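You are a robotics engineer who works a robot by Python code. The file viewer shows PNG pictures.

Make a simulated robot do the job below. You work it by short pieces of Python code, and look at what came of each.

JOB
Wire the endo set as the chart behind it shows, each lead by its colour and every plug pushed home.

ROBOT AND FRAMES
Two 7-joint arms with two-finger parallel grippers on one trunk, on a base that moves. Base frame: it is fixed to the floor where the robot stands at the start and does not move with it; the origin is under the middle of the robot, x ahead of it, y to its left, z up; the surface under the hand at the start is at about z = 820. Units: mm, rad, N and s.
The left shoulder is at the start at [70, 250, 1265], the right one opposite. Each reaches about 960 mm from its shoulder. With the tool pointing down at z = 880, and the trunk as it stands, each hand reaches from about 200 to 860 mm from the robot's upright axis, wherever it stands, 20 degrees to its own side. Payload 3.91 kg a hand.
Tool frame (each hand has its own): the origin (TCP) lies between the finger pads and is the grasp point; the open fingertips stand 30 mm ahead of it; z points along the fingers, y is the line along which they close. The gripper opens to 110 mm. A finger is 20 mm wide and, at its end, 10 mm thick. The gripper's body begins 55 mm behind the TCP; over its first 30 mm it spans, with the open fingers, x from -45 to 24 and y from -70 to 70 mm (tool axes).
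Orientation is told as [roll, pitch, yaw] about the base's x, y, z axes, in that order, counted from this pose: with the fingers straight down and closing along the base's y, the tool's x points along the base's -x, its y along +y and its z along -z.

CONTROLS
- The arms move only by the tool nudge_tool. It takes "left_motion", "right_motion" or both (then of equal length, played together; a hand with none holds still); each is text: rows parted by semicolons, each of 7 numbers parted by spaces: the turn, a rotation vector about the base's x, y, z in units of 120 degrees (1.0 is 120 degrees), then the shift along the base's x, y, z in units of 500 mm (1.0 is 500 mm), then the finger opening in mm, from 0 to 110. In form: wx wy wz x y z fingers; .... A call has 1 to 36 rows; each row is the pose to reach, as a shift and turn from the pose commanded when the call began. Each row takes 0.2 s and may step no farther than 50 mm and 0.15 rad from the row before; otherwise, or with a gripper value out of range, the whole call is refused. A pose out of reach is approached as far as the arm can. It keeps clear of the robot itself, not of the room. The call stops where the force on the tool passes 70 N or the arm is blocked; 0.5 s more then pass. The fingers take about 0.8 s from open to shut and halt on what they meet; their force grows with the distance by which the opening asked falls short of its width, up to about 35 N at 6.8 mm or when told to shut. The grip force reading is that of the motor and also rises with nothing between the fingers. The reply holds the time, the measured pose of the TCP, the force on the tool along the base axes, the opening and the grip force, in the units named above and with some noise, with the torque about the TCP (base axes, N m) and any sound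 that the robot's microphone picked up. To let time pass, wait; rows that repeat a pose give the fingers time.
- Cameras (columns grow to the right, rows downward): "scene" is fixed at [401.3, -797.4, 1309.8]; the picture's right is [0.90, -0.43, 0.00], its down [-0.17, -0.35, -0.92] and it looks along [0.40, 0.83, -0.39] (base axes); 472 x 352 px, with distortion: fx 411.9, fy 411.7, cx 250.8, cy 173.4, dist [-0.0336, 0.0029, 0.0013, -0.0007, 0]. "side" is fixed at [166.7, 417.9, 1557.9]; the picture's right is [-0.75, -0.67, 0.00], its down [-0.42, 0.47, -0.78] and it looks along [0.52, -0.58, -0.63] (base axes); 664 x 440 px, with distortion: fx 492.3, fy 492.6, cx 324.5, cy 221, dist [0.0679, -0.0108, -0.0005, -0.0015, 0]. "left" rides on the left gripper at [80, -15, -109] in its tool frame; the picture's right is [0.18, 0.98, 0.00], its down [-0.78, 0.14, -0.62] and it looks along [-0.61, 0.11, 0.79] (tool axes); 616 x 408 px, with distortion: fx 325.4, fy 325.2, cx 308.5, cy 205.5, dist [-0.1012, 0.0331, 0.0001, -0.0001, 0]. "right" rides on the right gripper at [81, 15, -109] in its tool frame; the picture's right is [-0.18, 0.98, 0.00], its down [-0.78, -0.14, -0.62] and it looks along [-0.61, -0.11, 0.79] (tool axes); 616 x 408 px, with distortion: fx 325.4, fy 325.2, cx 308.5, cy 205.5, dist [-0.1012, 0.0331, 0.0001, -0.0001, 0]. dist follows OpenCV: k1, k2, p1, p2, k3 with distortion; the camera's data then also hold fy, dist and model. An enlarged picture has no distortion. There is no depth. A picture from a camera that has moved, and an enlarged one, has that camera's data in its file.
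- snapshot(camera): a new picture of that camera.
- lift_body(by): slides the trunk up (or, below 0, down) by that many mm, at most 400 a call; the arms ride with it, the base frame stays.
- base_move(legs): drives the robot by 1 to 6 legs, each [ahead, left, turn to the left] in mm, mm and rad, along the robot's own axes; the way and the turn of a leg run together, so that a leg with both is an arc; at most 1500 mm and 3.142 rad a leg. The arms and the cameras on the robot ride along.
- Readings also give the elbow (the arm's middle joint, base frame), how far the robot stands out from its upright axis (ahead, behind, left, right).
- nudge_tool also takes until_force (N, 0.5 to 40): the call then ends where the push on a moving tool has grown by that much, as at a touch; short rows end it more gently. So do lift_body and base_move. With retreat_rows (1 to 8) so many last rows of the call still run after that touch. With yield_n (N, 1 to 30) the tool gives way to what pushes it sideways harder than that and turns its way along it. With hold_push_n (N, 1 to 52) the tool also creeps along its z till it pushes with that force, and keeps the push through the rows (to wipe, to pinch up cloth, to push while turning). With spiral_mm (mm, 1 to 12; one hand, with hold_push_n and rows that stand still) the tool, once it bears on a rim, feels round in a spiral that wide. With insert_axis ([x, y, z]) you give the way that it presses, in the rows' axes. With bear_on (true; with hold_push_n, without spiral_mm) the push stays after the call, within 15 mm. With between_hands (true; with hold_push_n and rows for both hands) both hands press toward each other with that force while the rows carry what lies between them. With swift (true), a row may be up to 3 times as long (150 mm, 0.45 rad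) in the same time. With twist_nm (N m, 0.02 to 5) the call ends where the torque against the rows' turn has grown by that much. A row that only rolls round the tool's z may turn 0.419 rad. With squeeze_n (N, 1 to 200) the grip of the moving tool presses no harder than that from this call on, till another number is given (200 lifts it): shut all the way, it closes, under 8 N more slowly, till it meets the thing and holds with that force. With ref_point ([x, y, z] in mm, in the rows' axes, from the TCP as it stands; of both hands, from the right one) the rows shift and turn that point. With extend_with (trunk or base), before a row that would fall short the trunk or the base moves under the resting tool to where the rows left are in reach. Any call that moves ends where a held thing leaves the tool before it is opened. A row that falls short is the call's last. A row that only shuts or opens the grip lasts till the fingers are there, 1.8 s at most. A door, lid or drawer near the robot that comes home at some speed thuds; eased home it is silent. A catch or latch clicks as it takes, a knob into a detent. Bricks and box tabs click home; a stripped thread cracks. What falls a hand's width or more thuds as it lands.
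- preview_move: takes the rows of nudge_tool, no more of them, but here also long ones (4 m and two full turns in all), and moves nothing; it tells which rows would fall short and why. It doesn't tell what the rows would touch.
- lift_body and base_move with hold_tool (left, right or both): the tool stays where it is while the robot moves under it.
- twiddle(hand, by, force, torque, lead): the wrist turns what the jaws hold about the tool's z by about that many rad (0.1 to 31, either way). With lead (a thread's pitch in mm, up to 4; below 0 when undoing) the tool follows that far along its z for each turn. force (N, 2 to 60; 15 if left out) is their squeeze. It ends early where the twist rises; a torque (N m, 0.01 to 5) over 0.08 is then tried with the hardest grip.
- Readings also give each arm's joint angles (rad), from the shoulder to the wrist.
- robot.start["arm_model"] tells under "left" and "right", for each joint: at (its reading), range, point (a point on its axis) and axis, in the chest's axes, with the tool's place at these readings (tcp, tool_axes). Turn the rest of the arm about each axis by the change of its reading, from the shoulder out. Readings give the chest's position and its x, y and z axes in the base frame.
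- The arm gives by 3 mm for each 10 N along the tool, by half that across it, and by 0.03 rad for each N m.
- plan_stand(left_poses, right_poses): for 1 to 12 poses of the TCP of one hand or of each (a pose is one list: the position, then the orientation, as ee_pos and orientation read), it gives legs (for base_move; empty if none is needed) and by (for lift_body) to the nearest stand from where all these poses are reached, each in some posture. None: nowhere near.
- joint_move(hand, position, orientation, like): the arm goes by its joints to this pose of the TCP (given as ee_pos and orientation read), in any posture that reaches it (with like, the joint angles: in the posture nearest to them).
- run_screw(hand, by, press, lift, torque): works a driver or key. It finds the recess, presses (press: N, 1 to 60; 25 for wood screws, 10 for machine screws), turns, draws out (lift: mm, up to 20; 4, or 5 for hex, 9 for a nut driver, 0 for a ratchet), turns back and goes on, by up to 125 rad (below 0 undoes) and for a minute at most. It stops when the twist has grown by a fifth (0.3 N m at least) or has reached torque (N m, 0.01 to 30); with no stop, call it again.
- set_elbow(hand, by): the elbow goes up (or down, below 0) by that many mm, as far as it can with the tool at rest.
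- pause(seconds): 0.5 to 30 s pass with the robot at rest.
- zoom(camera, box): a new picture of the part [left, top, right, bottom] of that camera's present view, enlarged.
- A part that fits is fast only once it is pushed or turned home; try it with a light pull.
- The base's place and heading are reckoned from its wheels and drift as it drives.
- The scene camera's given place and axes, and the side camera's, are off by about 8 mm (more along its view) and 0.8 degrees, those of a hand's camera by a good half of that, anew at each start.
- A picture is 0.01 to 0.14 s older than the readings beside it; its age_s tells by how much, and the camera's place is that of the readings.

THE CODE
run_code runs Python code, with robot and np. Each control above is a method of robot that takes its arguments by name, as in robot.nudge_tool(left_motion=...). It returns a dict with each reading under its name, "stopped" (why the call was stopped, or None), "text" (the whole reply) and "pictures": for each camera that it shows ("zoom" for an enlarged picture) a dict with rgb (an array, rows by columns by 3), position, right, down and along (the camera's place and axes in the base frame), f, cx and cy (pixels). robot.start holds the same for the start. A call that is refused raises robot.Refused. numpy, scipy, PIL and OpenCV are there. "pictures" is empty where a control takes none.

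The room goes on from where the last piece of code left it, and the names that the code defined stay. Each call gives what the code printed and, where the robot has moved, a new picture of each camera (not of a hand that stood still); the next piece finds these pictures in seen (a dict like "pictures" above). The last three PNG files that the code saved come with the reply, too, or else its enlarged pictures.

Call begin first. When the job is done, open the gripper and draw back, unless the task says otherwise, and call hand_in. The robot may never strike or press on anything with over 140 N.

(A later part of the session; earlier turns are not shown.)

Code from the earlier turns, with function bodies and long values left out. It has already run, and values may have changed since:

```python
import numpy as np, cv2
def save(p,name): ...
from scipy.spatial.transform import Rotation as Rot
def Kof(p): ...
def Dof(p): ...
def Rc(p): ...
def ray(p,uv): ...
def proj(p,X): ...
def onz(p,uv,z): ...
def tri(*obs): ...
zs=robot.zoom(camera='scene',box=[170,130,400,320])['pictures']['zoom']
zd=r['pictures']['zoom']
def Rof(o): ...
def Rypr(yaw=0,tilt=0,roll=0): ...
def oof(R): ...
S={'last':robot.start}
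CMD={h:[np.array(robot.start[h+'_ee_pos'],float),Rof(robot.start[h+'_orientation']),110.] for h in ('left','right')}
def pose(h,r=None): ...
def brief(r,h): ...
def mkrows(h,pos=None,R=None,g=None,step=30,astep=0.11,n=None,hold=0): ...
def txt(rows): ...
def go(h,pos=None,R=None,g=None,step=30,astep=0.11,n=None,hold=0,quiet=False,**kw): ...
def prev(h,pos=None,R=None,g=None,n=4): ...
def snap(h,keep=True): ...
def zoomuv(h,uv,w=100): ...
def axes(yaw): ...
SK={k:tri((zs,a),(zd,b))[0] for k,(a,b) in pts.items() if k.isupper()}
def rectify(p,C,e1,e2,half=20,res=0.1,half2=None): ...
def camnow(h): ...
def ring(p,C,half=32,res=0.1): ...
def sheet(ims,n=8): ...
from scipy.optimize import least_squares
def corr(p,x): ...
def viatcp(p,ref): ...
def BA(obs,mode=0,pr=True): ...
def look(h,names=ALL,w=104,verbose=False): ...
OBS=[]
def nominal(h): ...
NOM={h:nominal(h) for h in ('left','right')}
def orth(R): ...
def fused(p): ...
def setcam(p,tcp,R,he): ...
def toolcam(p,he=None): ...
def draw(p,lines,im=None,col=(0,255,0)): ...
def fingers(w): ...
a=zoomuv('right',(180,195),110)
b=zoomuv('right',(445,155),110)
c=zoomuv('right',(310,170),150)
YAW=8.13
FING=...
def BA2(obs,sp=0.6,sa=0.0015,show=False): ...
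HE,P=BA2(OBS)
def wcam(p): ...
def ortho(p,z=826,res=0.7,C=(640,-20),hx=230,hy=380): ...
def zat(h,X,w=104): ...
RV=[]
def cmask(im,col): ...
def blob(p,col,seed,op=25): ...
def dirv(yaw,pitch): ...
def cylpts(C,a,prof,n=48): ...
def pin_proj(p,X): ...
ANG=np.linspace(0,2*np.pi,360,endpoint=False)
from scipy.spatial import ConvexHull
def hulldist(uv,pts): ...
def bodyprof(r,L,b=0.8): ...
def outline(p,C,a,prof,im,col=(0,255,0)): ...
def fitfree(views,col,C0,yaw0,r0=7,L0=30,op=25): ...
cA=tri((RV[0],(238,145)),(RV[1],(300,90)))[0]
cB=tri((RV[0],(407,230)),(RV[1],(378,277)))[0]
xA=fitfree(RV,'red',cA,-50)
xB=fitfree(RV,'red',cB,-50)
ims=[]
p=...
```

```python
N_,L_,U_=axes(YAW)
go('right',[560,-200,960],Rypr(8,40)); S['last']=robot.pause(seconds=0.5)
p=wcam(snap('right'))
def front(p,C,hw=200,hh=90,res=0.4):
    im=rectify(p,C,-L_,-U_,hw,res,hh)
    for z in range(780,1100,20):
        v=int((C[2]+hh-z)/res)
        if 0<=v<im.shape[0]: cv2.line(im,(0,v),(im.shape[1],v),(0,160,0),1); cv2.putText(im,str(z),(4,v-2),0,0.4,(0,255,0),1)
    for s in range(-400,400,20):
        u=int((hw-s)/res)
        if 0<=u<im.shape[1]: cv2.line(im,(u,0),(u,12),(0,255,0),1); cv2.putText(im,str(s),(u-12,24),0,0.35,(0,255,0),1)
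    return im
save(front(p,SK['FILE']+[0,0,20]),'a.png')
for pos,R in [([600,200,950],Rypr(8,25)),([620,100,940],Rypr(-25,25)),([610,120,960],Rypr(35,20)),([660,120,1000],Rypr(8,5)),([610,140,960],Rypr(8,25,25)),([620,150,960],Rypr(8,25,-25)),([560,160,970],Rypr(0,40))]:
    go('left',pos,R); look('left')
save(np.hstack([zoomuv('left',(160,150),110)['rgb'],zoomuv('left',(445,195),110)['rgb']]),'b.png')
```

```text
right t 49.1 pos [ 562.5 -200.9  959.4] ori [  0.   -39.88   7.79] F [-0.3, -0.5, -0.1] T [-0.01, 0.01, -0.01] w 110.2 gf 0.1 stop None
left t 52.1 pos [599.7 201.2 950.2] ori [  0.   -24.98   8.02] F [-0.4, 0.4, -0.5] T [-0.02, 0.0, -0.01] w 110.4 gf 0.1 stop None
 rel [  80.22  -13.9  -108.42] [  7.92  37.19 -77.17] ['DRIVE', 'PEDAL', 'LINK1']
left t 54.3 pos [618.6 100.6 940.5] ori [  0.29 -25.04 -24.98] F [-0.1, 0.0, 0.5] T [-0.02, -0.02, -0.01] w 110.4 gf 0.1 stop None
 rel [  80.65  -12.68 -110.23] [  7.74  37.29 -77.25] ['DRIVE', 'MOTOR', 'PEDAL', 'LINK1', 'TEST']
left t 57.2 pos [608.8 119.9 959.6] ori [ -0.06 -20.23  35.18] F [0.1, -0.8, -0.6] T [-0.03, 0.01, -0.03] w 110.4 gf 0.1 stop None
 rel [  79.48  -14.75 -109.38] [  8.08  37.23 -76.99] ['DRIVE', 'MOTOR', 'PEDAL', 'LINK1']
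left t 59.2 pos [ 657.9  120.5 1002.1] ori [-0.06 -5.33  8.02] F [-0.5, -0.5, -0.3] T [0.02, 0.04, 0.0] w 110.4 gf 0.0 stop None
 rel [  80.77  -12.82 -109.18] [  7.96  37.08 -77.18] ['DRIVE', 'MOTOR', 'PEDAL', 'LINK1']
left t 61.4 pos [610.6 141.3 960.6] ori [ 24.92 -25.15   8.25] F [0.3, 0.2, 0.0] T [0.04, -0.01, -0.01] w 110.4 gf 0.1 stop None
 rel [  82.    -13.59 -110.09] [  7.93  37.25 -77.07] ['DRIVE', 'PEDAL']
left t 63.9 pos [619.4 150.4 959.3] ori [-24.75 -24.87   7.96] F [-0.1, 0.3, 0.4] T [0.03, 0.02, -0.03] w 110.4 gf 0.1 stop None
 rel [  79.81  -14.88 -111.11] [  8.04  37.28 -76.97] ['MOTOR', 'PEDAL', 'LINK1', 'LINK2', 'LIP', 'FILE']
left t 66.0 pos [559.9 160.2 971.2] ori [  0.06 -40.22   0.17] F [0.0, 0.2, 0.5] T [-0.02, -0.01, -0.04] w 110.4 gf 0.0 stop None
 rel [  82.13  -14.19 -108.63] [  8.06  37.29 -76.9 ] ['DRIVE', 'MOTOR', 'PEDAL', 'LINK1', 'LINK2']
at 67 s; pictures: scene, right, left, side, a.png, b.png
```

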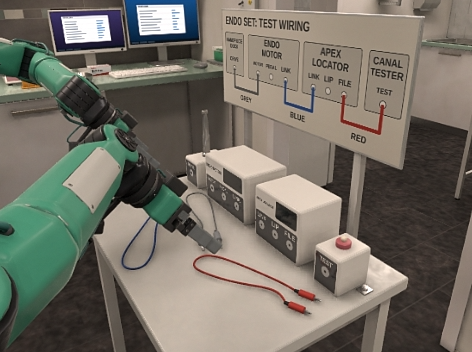

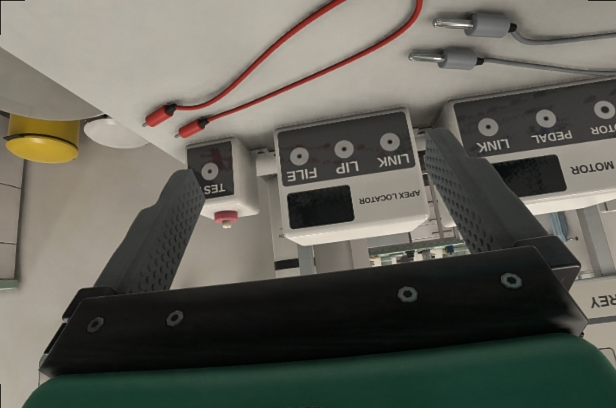

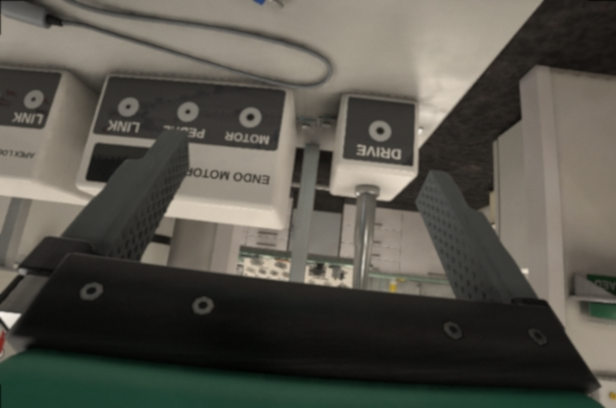

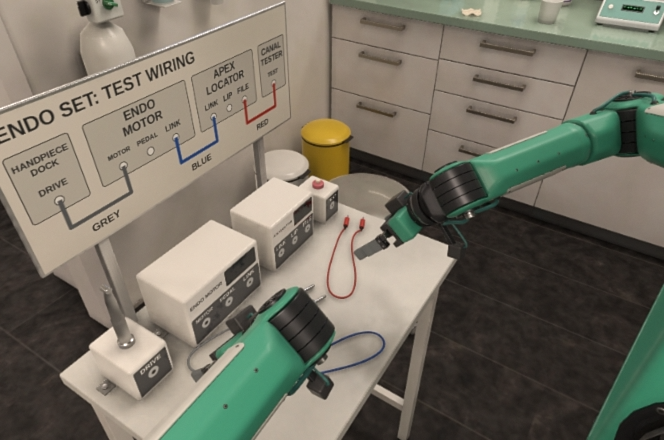

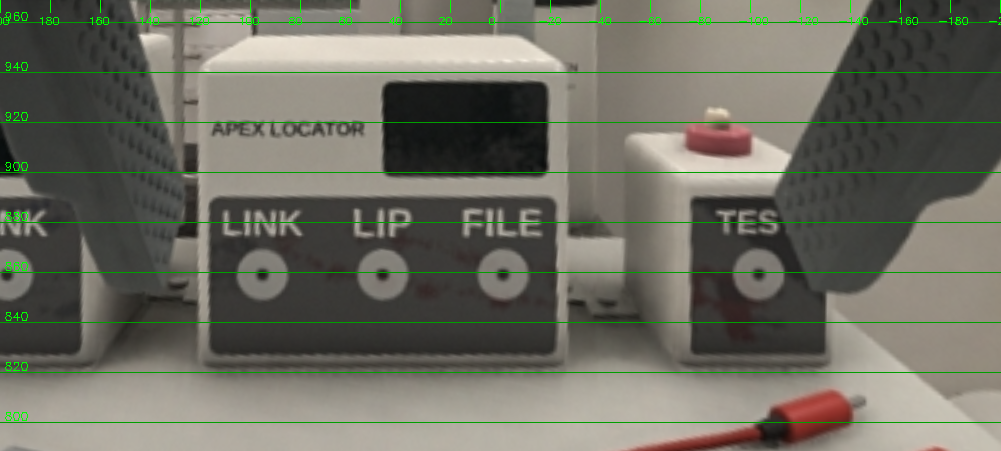

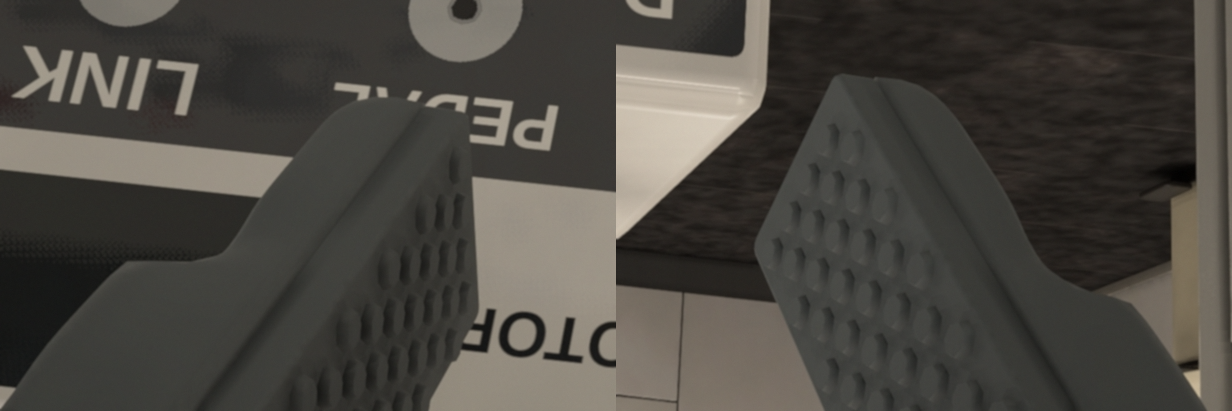

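```python
la=zoomuv('left',(160,150),110); lb=zoomuv('left',(445,195),110)
FING['left']=[(la,[10,-55.8,30],(467,109)),(lb,[10,55.8,30],(218,73))]
NOM['left']=nominal('left')
HE,P=BA2(OBS); SK.update(P)
d=P['DRIVE']-P['TEST']; YAW=np.degrees(np.arctan2(-d[0],d[1])); N_,L_,U_=axes(YAW); print(YAW)
save(front(wcam(snap('left')),SK['MOTOR']+[0,0,40],hh=110),'a.png')
ZT=818.6
O_=SK['FILE']*[1,1,0]
def uco(X): return (np.atleast_2d(X)-O_)@np.array([N_,L_,U_]).T
lt=uco(SK['TEST'])[0,1]; lm=uco(SK['PEDAL'])[0,1]; ld=uco(SK['DRIVE'])[0,1]
BOX={'apex':([0,-27,800],[130,121,945]),'test':([0,lt-31,800],[75,lt+31,896]),'knob':([20,lt-16,890],[55,lt+16,918]),'motor':([0,lm-92,800],[140,lm+92,945]),'dock':([0,ld-34,800],[85,ld+34,900]),'piece':([15,ld-14,890],[70,ld+14,1060])}
def boxpts(lo,hi,s=5):
    g=np.meshgrid(*[np.linspace(a,b,max(2,int((b-a)/s)+1)) for a,b in zip(lo,hi)]); return np.stack([x.ravel() for x in g],1)
def gpts(w,h='right'):
    s=1 if h=='right' else -1
    return {'fing':np.vstack([boxpts([-10,k*w/2,0],[10,k*w/2+1,30])+[0,k*d,0] for k in(-1,1) for d in(0,11)]+[boxpts([-12,k*w/2,-55],[12,k*w/2+1,0])+[0,k*d,0] for k in(-1,1) for d in(0,20)]),
     'body1':boxpts([-45,-70,-85],[24,70,-55]),'body2':boxpts([-52,-70,-135],[40,70,-85]),'cam':boxpts([24,s*15-30,-145],[105,s*15+30,-92]),'wrist':boxpts([-55,-55,-250],[55,55,-135],10)}
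def clear(pos,R,w=24,h='right',n=3):
    out=[]
    for k,g in gpts(w,h).items():
        X=uco(pos+g@R.T)
        for b,(lo,hi) in BOX.items():
            q=np.maximum(np.array(lo)-X,X-np.array(hi)); d=np.linalg.norm(np.maximum(q,0),axis=1)+np.minimum(q.max(1),0)
            out.append((round(float(d.min()),1),k,b))
    return sorted(out)[:n]
def grasp(C,yaw,t=22,L=28,back=5,gap=0.7):
    a=axes(yaw)[0]; tr=np.radians(t)
    fa=30*np.sin(tr)+10*np.cos(tr); p=np.array(C)-a*(fa+back-L/2); p[2]=ZT+gap+30*np.cos(tr)+10*np.sin(tr)
    return p,Rypr(yaw,t)
for t in (10,15,20,22,25):
    print(t,'A',clear(*grasp(xA[:3],-58.3,t)),'B',clear(*grasp(xB[:3],-58.8,t)))
    p,R=grasp(SK['FILE']-N_*14,YAW,t); p[2]+=SK['FILE'][2]-ZT-6; print('   ins',clear(p,R))
```

```text
rms [0.19 0.17 0.38] he [-2.84 -0.99  9.14 -0.3  -4.78 -0.96 -0.64  1.01  4.57 -2.9   0.87 -3.05] +- [0.36 0.33 0.42 1.16 1.61 1.37 0.31 0.29 0.39 1.   1.39 1.31] rad 10.101840263618959 fing [ 0.97  2.39 -2.72 -1.24 -1.65  1.01 -0.49  0.25  0.51  0.13 -3.42 -4.68]
DRIVE [698.2  232.71 859.26] [0.51 0.42 0.39]
FILE [ 760.09 -201.38  859.34] [0.49 0.37 0.38]
LINK1 [732.07  -5.06 859.32] [0.37 0.25 0.35]
LINK2 [ 746.48 -106.06  859.34] [0.41 0.29 0.36]
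LIP [ 753.31 -153.81  859.33] [0.45 0.33 0.37]
MOTOR [715.14 113.78 859.29] [0.41 0.28 0.36]
PEDAL [723.62  54.4  859.29] [0.38 0.25 0.36]
TEST [ 774.52 -302.46  859.33] [0.61 0.52 0.42]
8.115908478803167
10 A [(14.9, 'body1', 'test'), (19.5, 'body1', 'knob'), (31.5, 'body2', 'knob')] B [(-6.5, 'body1', 'knob'), (-2.3, 'body2', 'apex'), (6.4, 'body1', 'apex')]
   ins [(0.5, 'body1', 'apex'), (5.0, 'fing', 'apex'), (29.7, 'body2', 'apex')]
15 A [(17.8, 'body1', 'test'), (22.6, 'body1', 'knob'), (34.8, 'body1', 'apex')] B [(-3.7, 'body1', 'knob'), (-2.6, 'body2', 'apex'), (-2.0, 'body1', 'apex')]
   ins [(4.0, 'body1', 'apex'), (5.0, 'fing', 'apex'), (33.4, 'body2', 'apex')]
20 A [(20.2, 'body1', 'test'), (25.8, 'body1', 'knob'), (34.8, 'body1', 'apex')] B [(-2.4, 'body2', 'apex'), (-2.2, 'body1', 'apex'), (-0.0, 'body1', 'knob')]
   ins [(5.0, 'fing', 'apex'), (7.8, 'body1', 'apex'), (37.7, 'body2', 'apex')]
22 A [(21.0, 'body1', 'test'), (27.1, 'body1', 'knob'), (34.8, 'body1', 'apex')] B [(-2.6, 'body1', 'apex'), (-2.3, 'body2', 'apex'), (1.2, 'body1', 'knob')]
   ins [(5.0, 'fing', 'apex'), (9.5, 'body1', 'apex'), (39.5, 'body2', 'apex')]
25 A [(22.2, 'body1', 'test'), (29.1, 'body1', 'knob'), (34.8, 'body1', 'apex')] B [(-2.6, 'body1', 'apex'), (-2.5, 'body2', 'apex'), (5.1, 'body1', 'knob')]
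   ins [(5.0, 'fing', 'apex'), (13.1, 'body1', 'apex'), (42.2, 'fing', 'test')]
at 67 s; pictures: a.png
```

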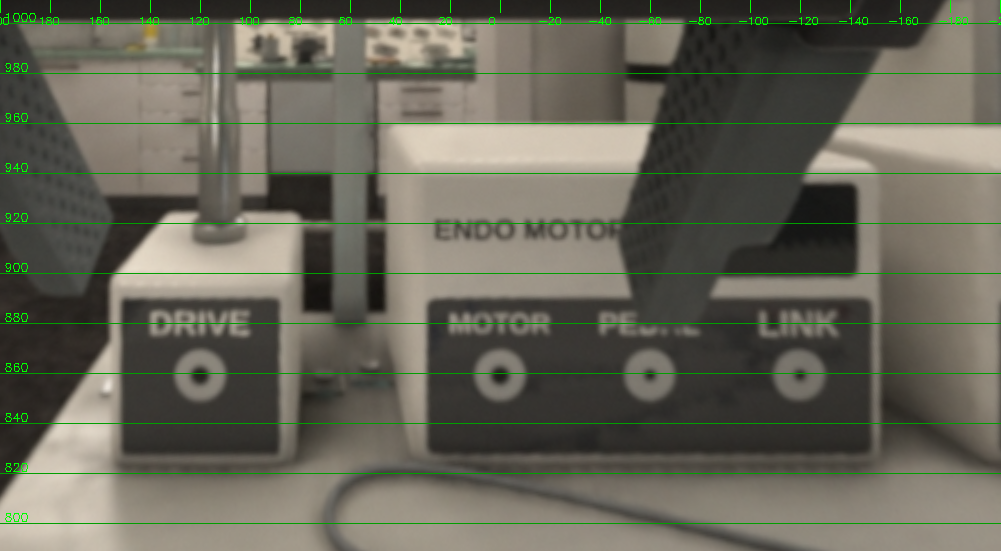

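```python
k=tri((zs,(343,200)),(zd,(471,17)))[0]; 
pk=wcam(snap('right')); z=wcam(zoomuv('right',(226,215),104)); save(z,'a.png')
def grasp2(C,yaw,t,roll,back=5,L=28,w=22):
    p,R=grasp(C,yaw,t,L,back); a=axes(yaw)[0]; Q=Rot.from_rotvec(a*np.radians(roll)).as_matrix()
    C=np.array(C); p=C+Q@(p-C); R=Q@R
    low=min((p+R@np.array([sx*10,sy*(w/2+10),30]))[2] for sx in(-1,1) for sy in(-1,1)); p[2]+=ZT+0.7-low
    return p,R
for yaw in (-58.8,-50,-45):
  for t in (-15,0,10,22,28):
    print(yaw,t,[clear(*grasp2(xB[:3],yaw,t,ro),n=1)[0] for ro in (0,5,10,15)])
```

```text
-58.8 -15 [(-12.0, 'body1', 'knob'), (-9.8, 'body1', 'knob'), (-2.8, 'body1', 'knob'), (2.1, 'body1', 'knob')]
-58.8 0 [(-13.7, 'body1', 'knob'), (-6.1, 'body1', 'knob'), (-0.1, 'body1', 'knob'), (7.3, 'body1', 'knob')]
-58.8 10 [(-6.5, 'body1', 'knob'), (-0.6, 'body1', 'knob'), (8.0, 'body1', 'knob'), (15.2, 'fing', 'test')]
-58.8 22 [(-2.6, 'body1', 'apex'), (3.1, 'body1', 'apex'), (9.6, 'body1', 'apex'), (16.2, 'fing', 'test')]
-58.8 28 [(-2.3, 'body1', 'apex'), (3.1, 'body1', 'apex'), (9.6, 'body1', 'apex'), (16.3, 'body1', 'apex')]
-50 -15 [(-14.0, 'body1', 'knob'), (-12.4, 'body1', 'knob'), (-6.3, 'body1', 'knob'), (-0.6, 'body1', 'knob')]
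-50 0 [(-13.7, 'body1', 'knob'), (-6.9, 'body1', 'knob'), (-0.9, 'body1', 'knob'), (5.8, 'body1', 'knob')]
-50 10 [(-5.4, 'body1', 'knob'), (0.8, 'body1', 'knob'), (8.4, 'body1', 'knob'), (15.7, 'fing', 'test')]
-50 22 [(3.8, 'body1', 'apex'), (10.7, 'body1', 'apex'), (16.0, 'fing', 'test'), (16.5, 'fing', 'test')]
-50 28 [(3.8, 'body1', 'apex'), (10.5, 'body1', 'apex'), (16.3, 'fing', 'test'), (17.0, 'fing', 'test')]
-45 -15 [(-12.7, 'body1', 'knob'), (-13.9, 'body1', 'knob'), (-7.8, 'body1', 'knob'), (-1.9, 'body1', 'knob')]
-45 0 [(-13.7, 'body1', 'knob'), (-7.0, 'body1', 'knob'), (-0.9, 'body1', 'knob'), (5.7, 'body1', 'knob')]
-45 10 [(-2.6, 'body1', 'knob'), (1.0, 'body1', 'knob'), (8.7, 'body1', 'knob'), (16.2, 'fing', 'test')]
-45 22 [(7.2, 'body1', 'apex'), (14.2, 'body1', 'apex'), (16.5, 'fing', 'test'), (17.0, 'fing', 'test')]
-45 28 [(7.2, 'body1', 'apex'), (14.2, 'body1', 'apex'), (16.7, 'fing', 'test'), (17.4, 'fing', 'test')]
at 67 s; pictures: a.png
```

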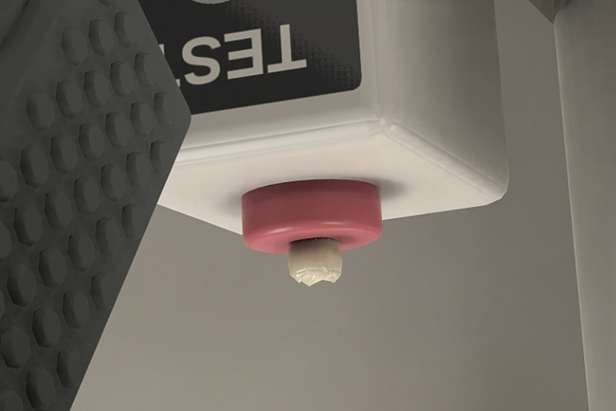

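```python
def go(h,pos=None,R=None,g=None,step=30,astep=0.11,n=None,hold=0,quiet=False,text=False,**kw):
    rows,n,new=mkrows(h,pos,R,g,step,astep,n,hold)
    r=robot.nudge_tool(**{h+'_motion':txt(rows)},**kw); S['last']=r
    CMD[h]=new
    p,Rm=pose(h)
    if r['stopped'] or np.linalg.norm(p-new[0])>7 or kw.get('hold_push_n') or kw.get('yield_n'):
        CMD[h]=[p,Rm if (kw.get('yield_n') or np.linalg.norm(Rot.from_matrix(Rm@new[1].T).as_rotvec())>0.03) else new[1],new[2]]
        print('NOTE: resync',r['stopped'])
    if text: print('\n'.join(l for l in r['text'].split('\n') if not l.startswith(('left_','right_','chest','trunk','robot x','stands'))))
    if not quiet: brief(r,h)
    return r
def est(h,k=0.6,pr=True):
    S['last']=robot.pause(seconds=0.5); p=camnow(h); t,R=fused(p)
    dr=Rot.from_matrix(R@CMD[h][1].T).as_rotvec()
    if pr: print('  est-cmd',t-CMD[h][0],np.degrees(dr),'F',S['last'][h+'_contact_force'])
    CMD[h][0]=CMD[h][0]+k*(t-CMD[h][0]); CMD[h][1]=Rot.from_rotvec(dr*k*0.5).as_matrix()@CMD[h][1]
    return p
go('left',[520,260,1020],Rypr(0,25))
gp,gR=grasp(xB[:3],-48,22)
print(gp,clear(gp,gR))
go('right',gp+[-40,0,90],gR,g=24); est('right')
go('right',gp+[0,0,45],gR); est('right')
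z=wcam(zat('right',xB[:3],150)); im=z['rgb'].copy()
outline(z,xB[:3],dirv(xB[3],0),bodyprof(5.9,28.4),im)
draw(z,[gp+np.array(l)@gR.T for l in fingers(24)],im,(255,255,0)); save(im,'a.png')
```

```text
left t 67.9 pos [ 520.2  260.3 1020. ] ori [ -0.06 -24.87   0.17] F [-0.3, -1.1, 0.7] T [0.01, 0.0, 0.01] w 110.4 gf 0.1 stop None
[ 726.72 -299.28  850.86] [(5.2, 'body1', 'apex'), (5.2, 'body2', 'apex'), (11.2, 'body1', 'knob')]
right t 70.4 pos [ 686.8 -299.2  938.2] ori [ -0.06 -22.12 -47.9 ] F [0.4, -0.1, -0.1] T [0.0, 0.02, 0.01] w 24.5 gf 0.1 stop None
  est-cmd [ 0.76 -0.1  -2.47] [-0.13  0.04  0.14] F [0.3, 0.8, -0.2]
right t 71.8 pos [ 727.2 -299.2  895.3] ori [ -0.11 -22.   -47.73] F [0.0, 0.0, -0.5] T [0.0, 0.01, 0.05] w 24.5 gf 0.1 stop None
  est-cmd [ 0.04 -0.81 -0.6 ] [-0.11 -0.02  0.24] F [0.1, 0.7, 0.1]
at 72 s; pictures: scene, right, left, side, a.png
```

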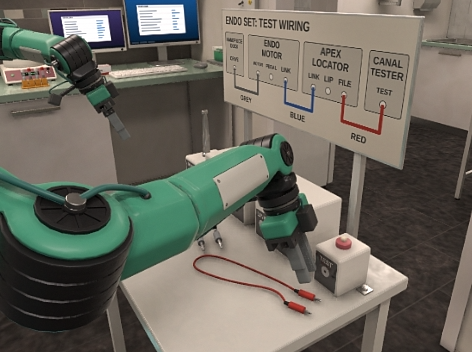

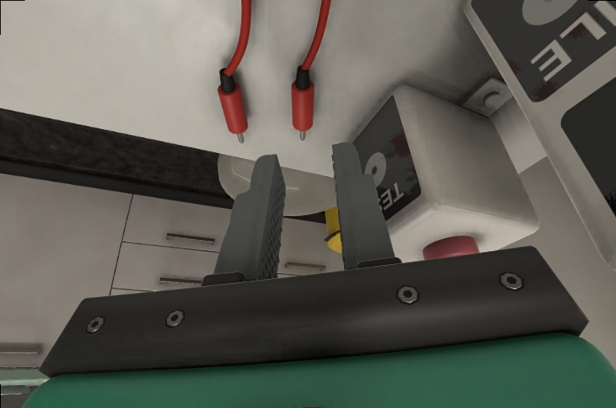

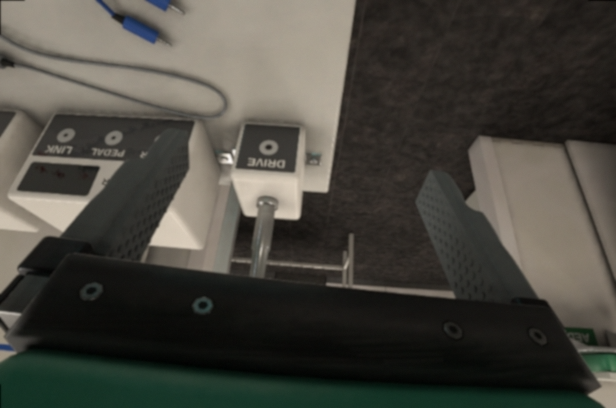

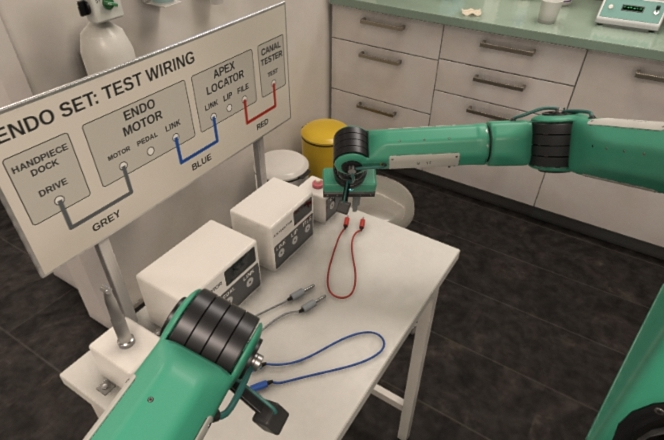

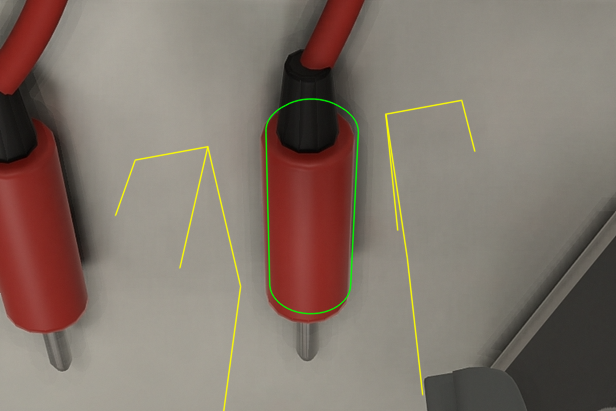

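```python
gp2=gp+axes(-48)[0]*0.5
go('right',gp2+[0,0,8],step=8,until_force=6); est('right')
r=go('right',gp2+[0,0,-4],step=1,until_force=3,text=True); est('right')
z=zat('right',xB[:3],150); save(z,'a.png')
```

```text
right t 74.3 pos [ 729.  -298.6  861. ] ori [ -0.06 -22.12 -47.67] F [-0.4, 0.5, 0.3] T [-0.04, -0.01, -0.01] w 24.5 gf 0.1 stop None
  est-cmd [ 2.02 -0.07  0.99] [-0.06 -0.02  0.17] F [0.3, 0.8, 0.2]
NOTE: resync stopped in row 11 (right hand): the force on the tool changed by as much as was asked; the commanded pose now lies on the row's line, as far along as the tool got
time_s: 77.5
right joints allow a turn about the tool's z of: [4.887, -1.571]
stopped in row 11 (right hand): the force on the tool changed by as much as was asked; the commanded pose now lies on the row's line, as far along as the tool got
right t 77.5 pos [ 726.5 -298.6  852. ] ori [ -0.06 -22.12 -47.67] F [0.0, 0.0, -0.1] T [-0.02, -0.01, -0.03] w 24.5 gf 0.0 stop stopped in row 11 (right hand): the force on the tool changed by as much as was asked; the commanded pose now lies on the row's line, as far along as the tool got
  est-cmd [ 0.43 -0.54 -0.2 ] [-0.05 -0.    0.1 ] F [0.0, -0.8, -0.2]
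at 78 s; pictures: scene, right, side, a.png
```

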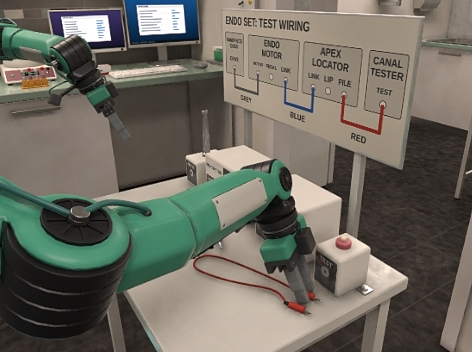

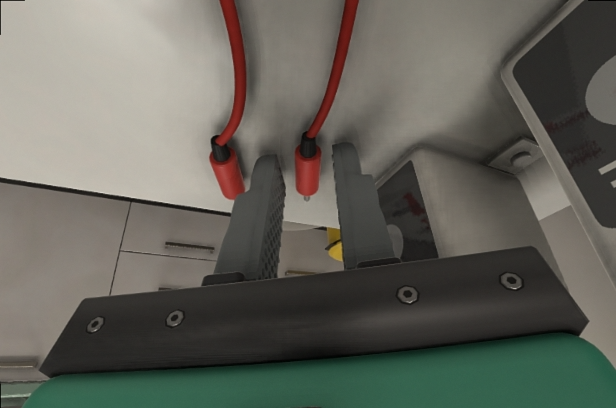

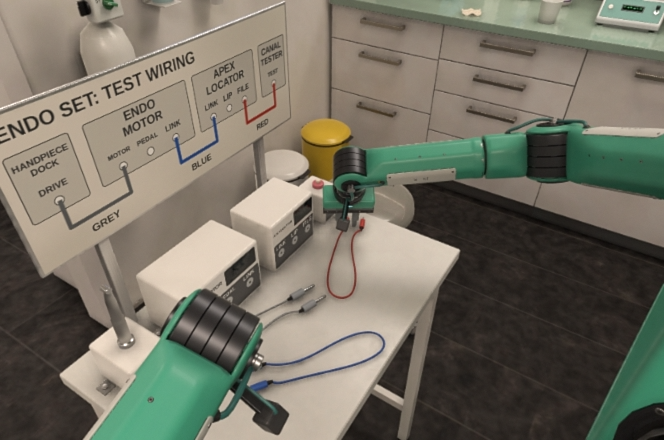

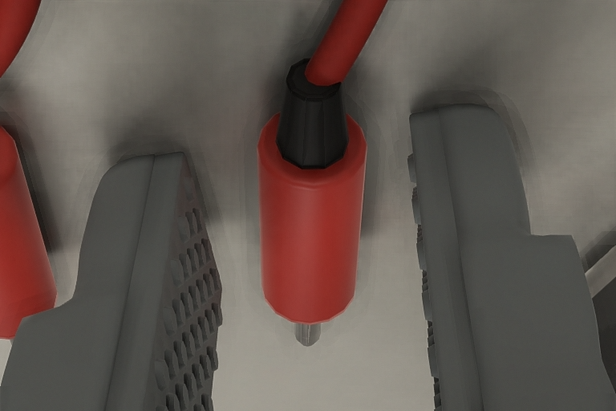

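```python
DIM={'red':(5.9,28.4,14.0,1.75)}
def fitin(z,col,C0=None,t=22,op=25,fixy=True,show=None,tip=None,free_r=False):
    r,L,PL,pr=DIM[col]; q=toolcam(z); tr=np.radians(t)
    a0=np.array([-np.cos(tr),0,np.sin(tr)]); up=np.array([-np.sin(tr),0,-np.cos(tr)]); lf=np.array([0,1.,0])
    C0=a0*11.5-up*26 if C0 is None else C0
    B=blob(z,col,proj(q,C0),op)
    def un(x):
        d=dirv(x[3],x[4]); return a0*x[0]+lf*x[1]+up*x[2],a0*d[0]+lf*d[1]+up*d[2]
    def f(x):
        C,a=un(x); e=hulldist(pin_proj(q,cylpts(C,a,bodyprof(r,L))),B)+0.5
        return e
    s=least_squares(f,[C0@a0,C0@lf,C0@up,0,0],loss='soft_l1',x_scale=[1,1,1,.03,.03]); x=s.x; C,a=un(x)
    print('in hand: fwd,left,up',x[:3],'yaw,pitch',np.degrees(x[3:]),'rms %.2f'%np.sqrt(np.mean(s.fun**2)))
    im=z['rgb'].copy(); outline(q,C,a,bodyprof(r,L),im); outline(q,C,a,[(L/2,pr),(L/2+PL-pr,pr),(L/2+PL-0.3*pr,0.7*pr),(L/2+PL,0.1)],im,(255,255,0))
    for b in B: im[int(b[1]),int(b[0])]=(0,255,255)
    return C,a,im
C,a,im0=fitin(z,'red')
go('right',CMD['right'][0]+[0,0,0.3],g=12,hold=2)
go('right',g=0,hold=3)
z=zoomuv('right',(305,170),104); C,a,im1=fitin(z,'red')
go('right',CMD['right'][0]+[-12,0,30],step=8)
z=zoomuv('right',(305,170),104); C,a,im2=fitin(z,'red')
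save(np.hstack([im0,im1,im2]),'a.png')
```

```text
in hand: fwd,left,up [ 14.2   -0.77 -26.52] yaw,pitch [-10.34  -5.54] rms 1.71
right t 78.9 pos [ 727.8 -298.   853.1] ori [ -0.23 -22.06 -47.96] F [0.1, 0.2, -0.7] T [-0.04, -0.03, 0.04] w 11.8 gf 1.8 stop None
right t 80.1 pos [ 726.8 -298.2  851.4] ori [  0.   -21.94 -48.13] F [1.2, 0.4, 0.5] T [0.0, -0.02, 0.02] w 10.2 gf 34.4 stop None
in hand: fwd,left,up [ 13.33  -0.31 -27.41] yaw,pitch [-0.06  1.77] rms 9.94
right t 81.5 pos [ 713.3 -297.7  882.2] ori [  0.06 -21.94 -48.13] F [-0.8, -0.4, -0.7] T [-0.02, -0.04, -0.03] w 10.2 gf 34.4 stop None
in hand: fwd,left,up [ 14.18  -0.43 -28.44] yaw,pitch [-0.13  6.47] rms 9.97
at 82 s; pictures: scene, right, side, a.png
```

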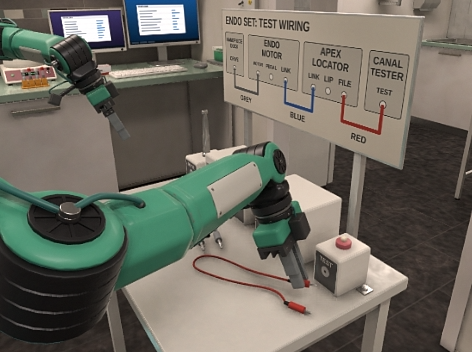

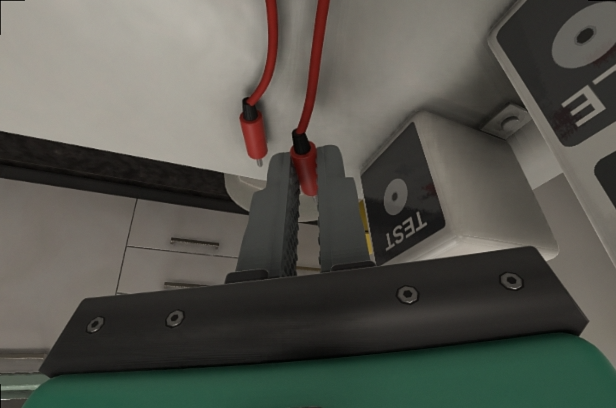

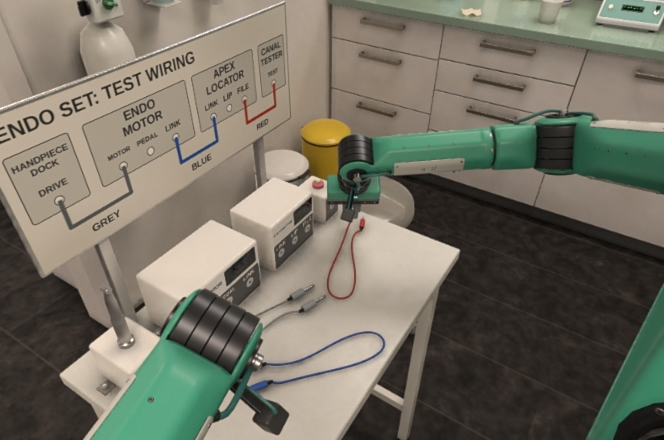

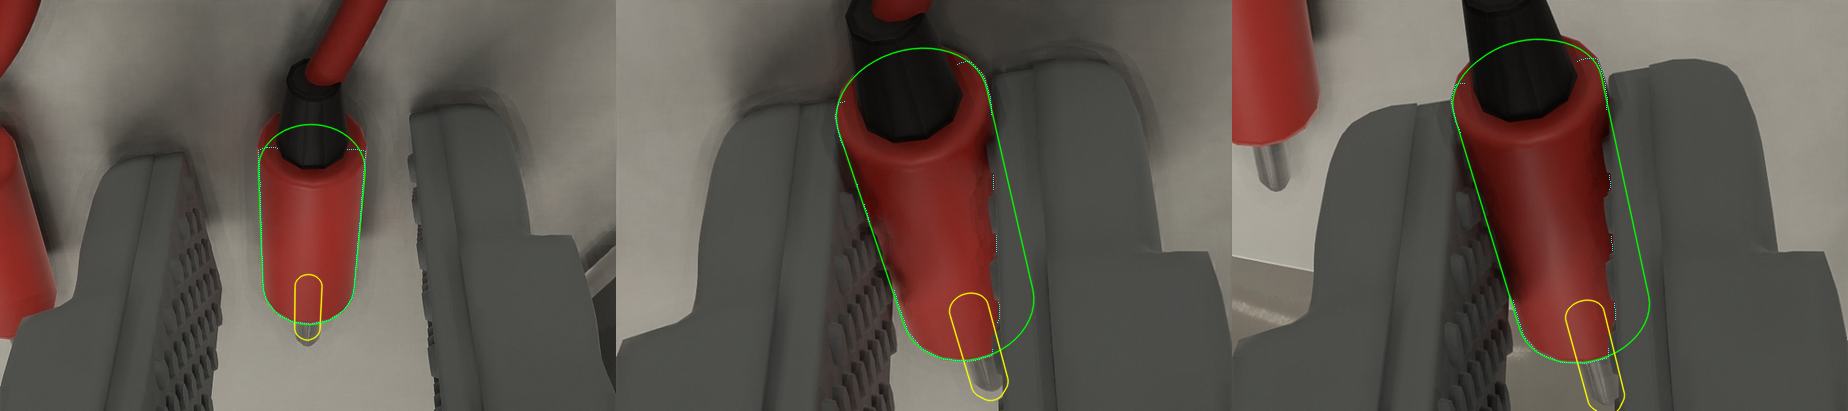

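```python
RI=Rypr(YAW,22)
def pre(k,gap,fwd=42.2,up=-26.5,left=0): return SK[k]-N_*(fwd+gap)-U_*up-L_*left
go('right',[670,-270,900],Rypr(-25,22),step=15,astep=0.08)
go('right',pre('FILE',25),RI,step=15,astep=0.08); est('right')
lp,lR=np.array([640,20,930.]),Rypr(-55,35)
print(clear(lp,lR,110,'left')); prev('left',lp,lR)
```

```text
right t 83.0 pos [ 669.9 -267.7  899.8] ori [ -0.06 -22.17 -25.21] F [0.8, 0.1, 0.1] T [0.03, -0.01, -0.02] w 10.2 gf 34.0 stop None
right t 85.0 pos [ 693.8 -210.9  884.6] ori [ -0.11 -22.17   7.85] F [0.1, -0.3, 0.2] T [-0.01, -0.01, 0.01] w 10.2 gf 34.5 stop None
  est-cmd [ 0.98 -0.37 -1.43] [ 0.08 -0.2  -0.33] F [0.4, 0.7, 0.3]
[(15.4, 'fing', 'motor'), (49.5, 'body1', 'motor'), (69.3, 'body2', 'motor')]
every row is in reach
at 86 s; pictures: scene, right, side
```

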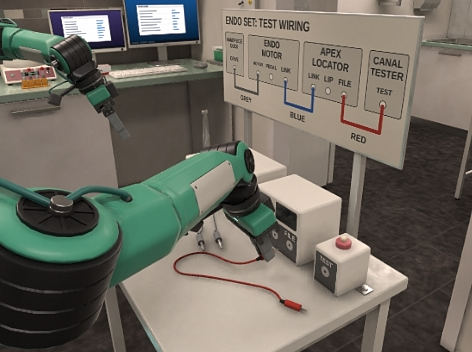

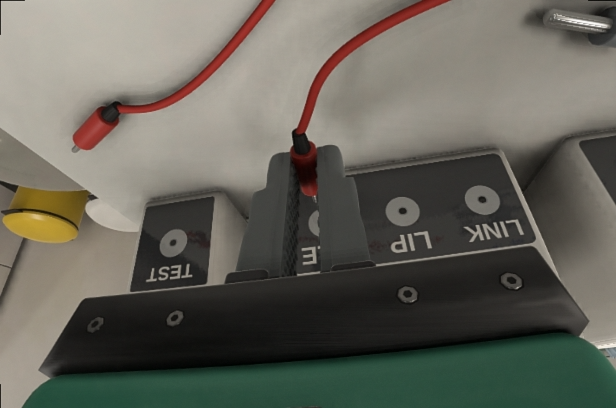

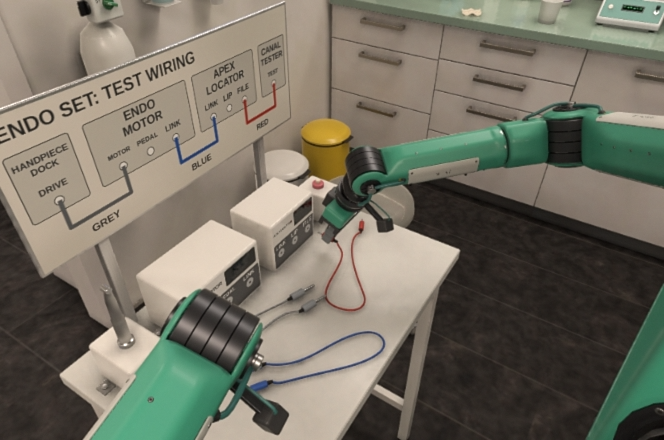

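```python
lp,lR=np.array([625,-10,915.]),Rypr(-55,38)
print(clear(lp,lR,110,'left'))
go('left',[580,80,970],Rypr(-40,35)); go('left',lp,lR); est('left')
zl=zat('left',SK['FILE']-N_*30,104); save(zl,'a.png')
zr=zoomuv('right',(310,185),104); save(zr,'b.png')
zc=zoomuv('scene',(278,250),80); save(zc,'c.png')
```

```text
[(34.7, 'fing', 'motor'), (58.3, 'body1', 'motor'), (77.3, 'body2', 'motor')]
left t 87.5 pos [577.6  77.8 969.9] ori [  0.11 -34.84 -40.11] F [0.5, -0.6, -0.2] T [0.01, -0.06, -0.01] w 110.4 gf 0.0 stop None
left t 88.9 pos [623.8 -10.6 914. ] ori [  0.11 -37.82 -55.12] F [0.1, -0.3, 0.2] T [-0.01, 0.01, 0.0] w 110.4 gf 0.0 stop None
  est-cmd [-1.45 -0.57 -1.28] [ 0.13  0.   -0.04] F [0.0, 0.7, -0.4]
at 89 s; pictures: scene, left, side, a.png, b.png, c.png
```

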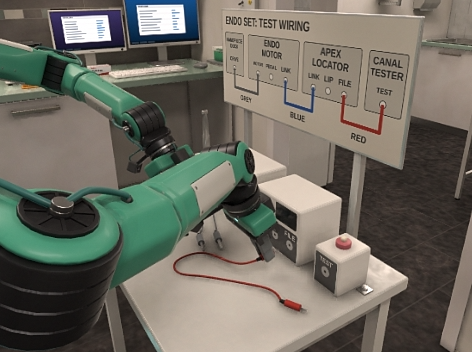

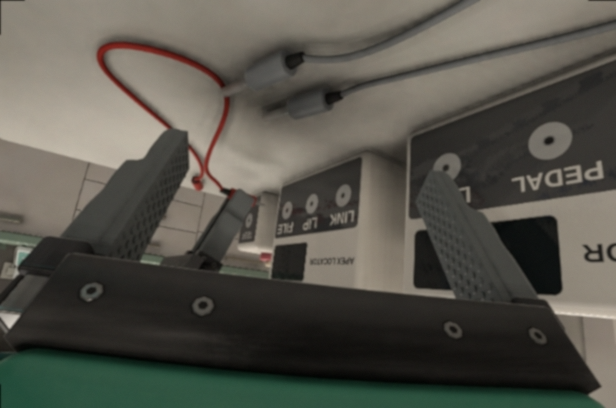

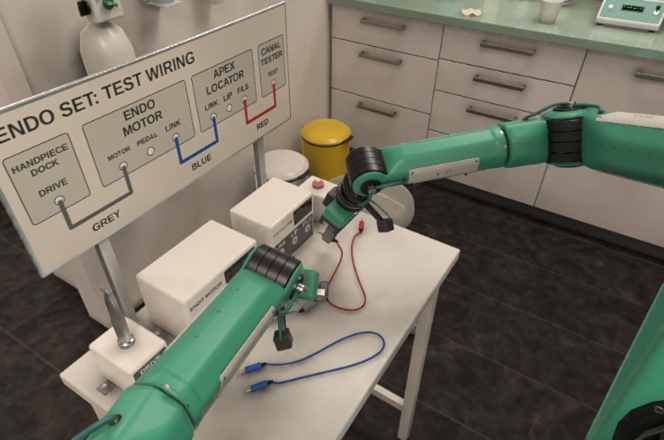

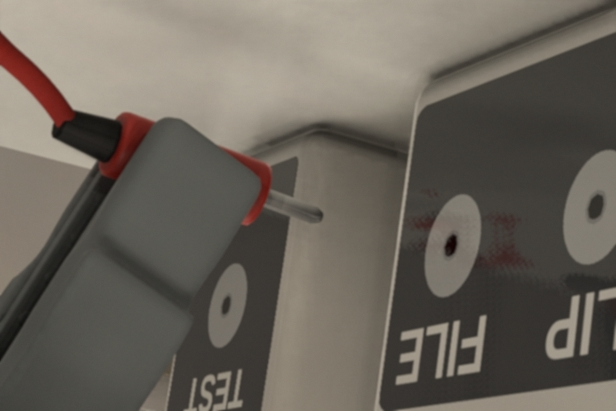

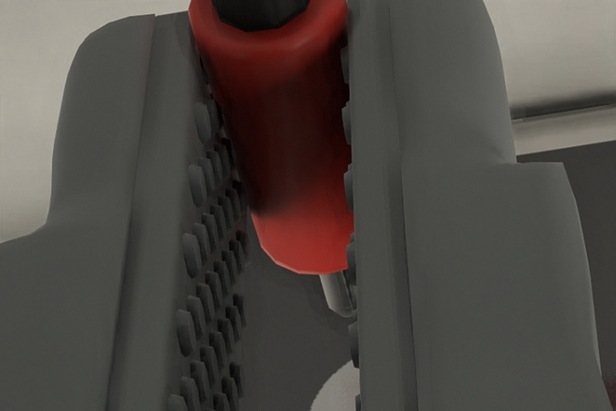

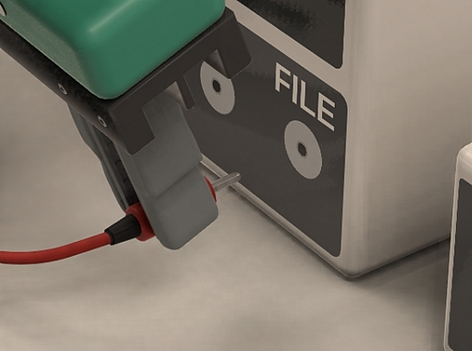

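```python
def align(z,k,uv=None):
    q=wcam(z) if z['hand'] in CMD else dict(z)
    if uv is None:
        uv,X,sc,rad,e,im=ring(q,SK[k]); print('  ring',z['hand'],uv,'sc %.2f rad %.2f e %.2f'%(sc,rad,e),'shift',X-SK[k])
    o,d=ray(q,uv); t=SK[k]-o; dist=np.linalg.norm(t)
    q['position']=SK[k]-d*(t@d); return q
def rel(X,k): return (np.array(X)-SK[k])@np.array([N_,L_,U_]).T
ql=align(zl,'FILE'); qc=align(zc,'FILE',(303,150))
T,e=tri((ql,(323,216)),(qc,(240,176))); print('tip',rel(T,'FILE'),e)
Bt,e=tri((ql,(62,124)),(qc,(107,237))); print('boot',rel(Bt,'FILE'),e)
d=rel(T,'FILE')-rel(Bt,'FILE'); print(np.linalg.norm(d),np.degrees(np.arctan2(d[1],d[0])),np.degrees(np.arctan2(d[2],d[0])))
def onplane(q,uv,X0,n):
    o,d=ray(q,uv); return o+d*((X0-o)@n)/(d@n)
for q,uv in ((ql,(323,216)),(ql,(62,124)),(qc,(240,176)),(qc,(107,237))): print(rel(onplane(q,uv,SK['FILE'],L_),'FILE'))
t,R=fused(camnow('right')); print('tcp rel',rel(t,'FILE'),rel(CMD['right'][0],'FILE'))
```

```text
ring left [451.77 245.13] sc 0.92 rad 10.19 e 0.04 shift [ 0.01 -0.09 -0.03]
tip [-27.35  -1.19   0.48] [0.11 0.11]
boot [-79.27  -0.13  -3.61] [0.6 0.6]
52.09383114685901 -1.1624693249833546 4.499729562442127
[-27.84  -0.     0.88]
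[-78.86  -0.    -3.18]
[-26.48  -0.    -0.6 ]
[-79.61  -0.    -4.14]
tcp rel [-67.49  -2.02  25.  ] [-66.65  -0.3   25.64]
at 89 s; pictures: none, as the robot has not moved
```

```python
M_=np.array([N_,L_,U_]).T
def settip(h,T): S['tip']=CMD[h][1].T@(T-CMD[h][0])
def tipto(h,k,r,R=None,**kw):
    R=CMD[h][1] if R is None else R
    return go(h,SK[k]+M_@np.array(r,float)-R@S['tip'],R,**kw)
settip('right',T)
R=Rypr(YAW+0.5,18)
print('clear at home',clear(SK['FILE']+N_*14-R@S['tip'],R,12))
tipto('right','FILE',[-5,0,0],R,step=5); S['last']=robot.pause(seconds=0.5)
zl=zat('left',SK['FILE']-N_*25,104); zr=zoomuv('right',(310,185),104); zc=zoomuv('scene',(278,250),80)
def big(ims,s=1.5):
    H=max(i.shape[0] for i in ims); return np.hstack([np.pad(i,((0,H-i.shape[0]),(0,0),(0,0))) for i in ims])
save(zl,'a.png'); save(zr,'b.png'); save(zc,'c.png')
```

```text
clear at home [(4.5, 'fing', 'apex'), (7.2, 'body1', 'apex'), (37.3, 'body2', 'apex')]
right t 91.3 pos [ 717.9 -207.4  887.8] ori [  0.17 -18.16   8.31] F [-0.8, -0.5, 0.2] T [0.01, -0.01, -0.03] w 10.2 gf 34.0 stop None
at 92 s; pictures: scene, right, side, a.png, b.png, c.png
```

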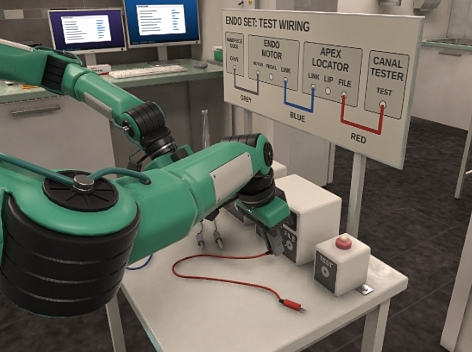

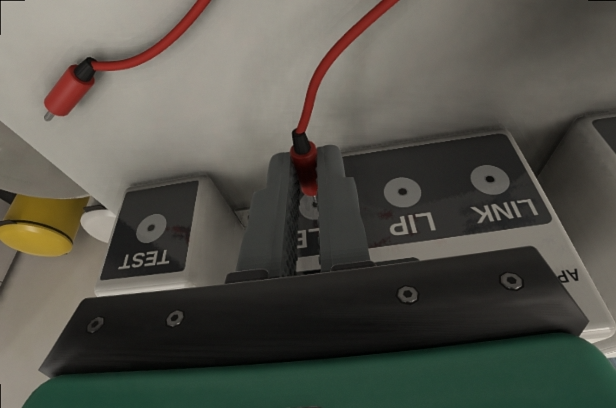

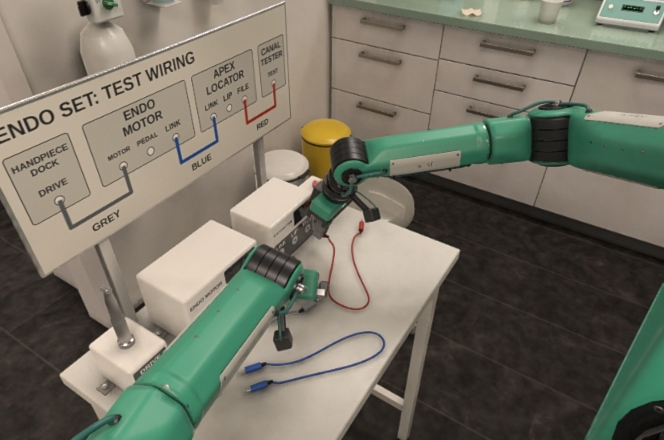

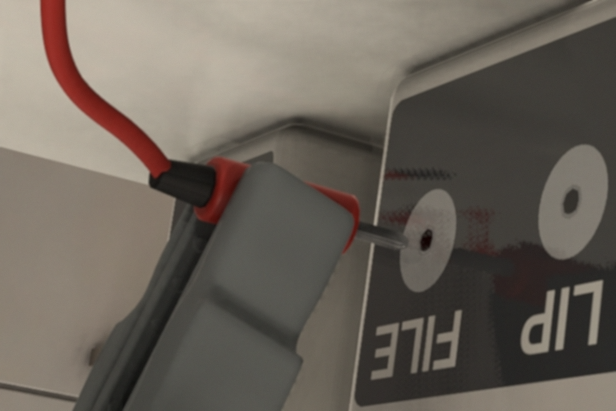

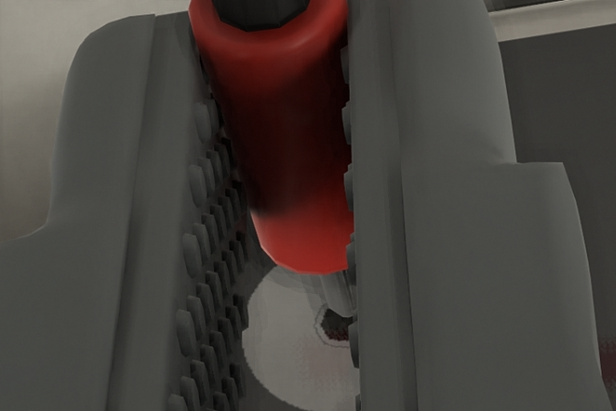

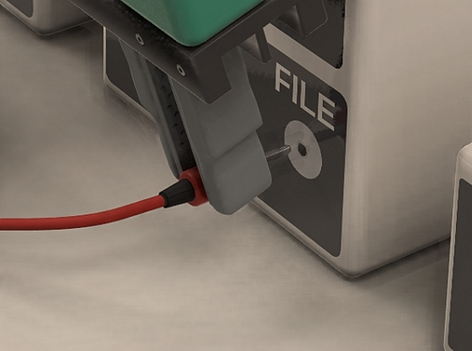

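```python
def up3(z,uv,hw=50,s=6,mark=None):
    u,v=int(uv[0]),int(uv[1]); im=np.pad(z['rgb'],((hw,hw),(hw,hw),(0,0)))[v:v+2*hw,u:u+2*hw]
    im=cv2.resize(im,None,fx=s,fy=s,interpolation=cv2.INTER_CUBIC)
    lo,hi=np.percentile(im,[1,99.5]); im=np.clip((im-lo)*255/(hi-lo),0,255).astype('u1')
    for a in range((u-hw+9)//10*10,u+hw,10):
        x=int((a-u+hw+0.5)*s); cv2.line(im,(x,0),(x,8),(0,255,0),1); cv2.putText(im,str(a),(x-12,20),0,0.35,(0,255,0),1)
    for a in range((v-hw+9)//10*10,v+hw,10):
        y=int((a-v+hw+0.5)*s); cv2.line(im,(0,y),(8,y),(0,255,0),1); cv2.putText(im,str(a),(10,y+4),0,0.35,(0,255,0),1)
    for m in (mark or []): cv2.drawMarker(im,(int((m[0]-u+hw+0.5)*s),int((m[1]-v+hw+0.5)*s)),(255,255,0),cv2.MARKER_CROSS,10,1)
    return im
ql=align(zl,'FILE'); qc=align(zc,'FILE',(303.3,150)); qr=align(zr,'FILE',(341,323))
T,e=tri((ql,(409,243)),(qc,(291,148))); print('tip',rel(T,'FILE'),e)
Bt,e=tri((ql,(157,176)),(qc,(163,201))); print('boot',rel(Bt,'FILE'),e)
print('right sees tip at',rel(onplane(qr,(348,311),T,N_),'FILE'))
save(big([up3(zl,(405,240),40,6,[proj(ql,T),proj(ql,SK['FILE'])]),up3(zc,(290,150),40,6,[proj(qc,T),proj(qc,SK['FILE'])]),up3(zr,(335,310),40,6,[proj(qr,T),proj(qr,SK['FILE'])])]),'a.png')
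```

```text
ring left [427.03 239.94] sc 0.87 rad 10.17 e 0.02 shift [-0.02  0.17  0.49]
tip [-4.45  1.1   1.79] [0. 0.]
boot [-56.77   0.94   1.05] [0.63 0.63]
right sees tip at [-4.45  1.22  1.8 ]
at 92 s; pictures: a.png
```

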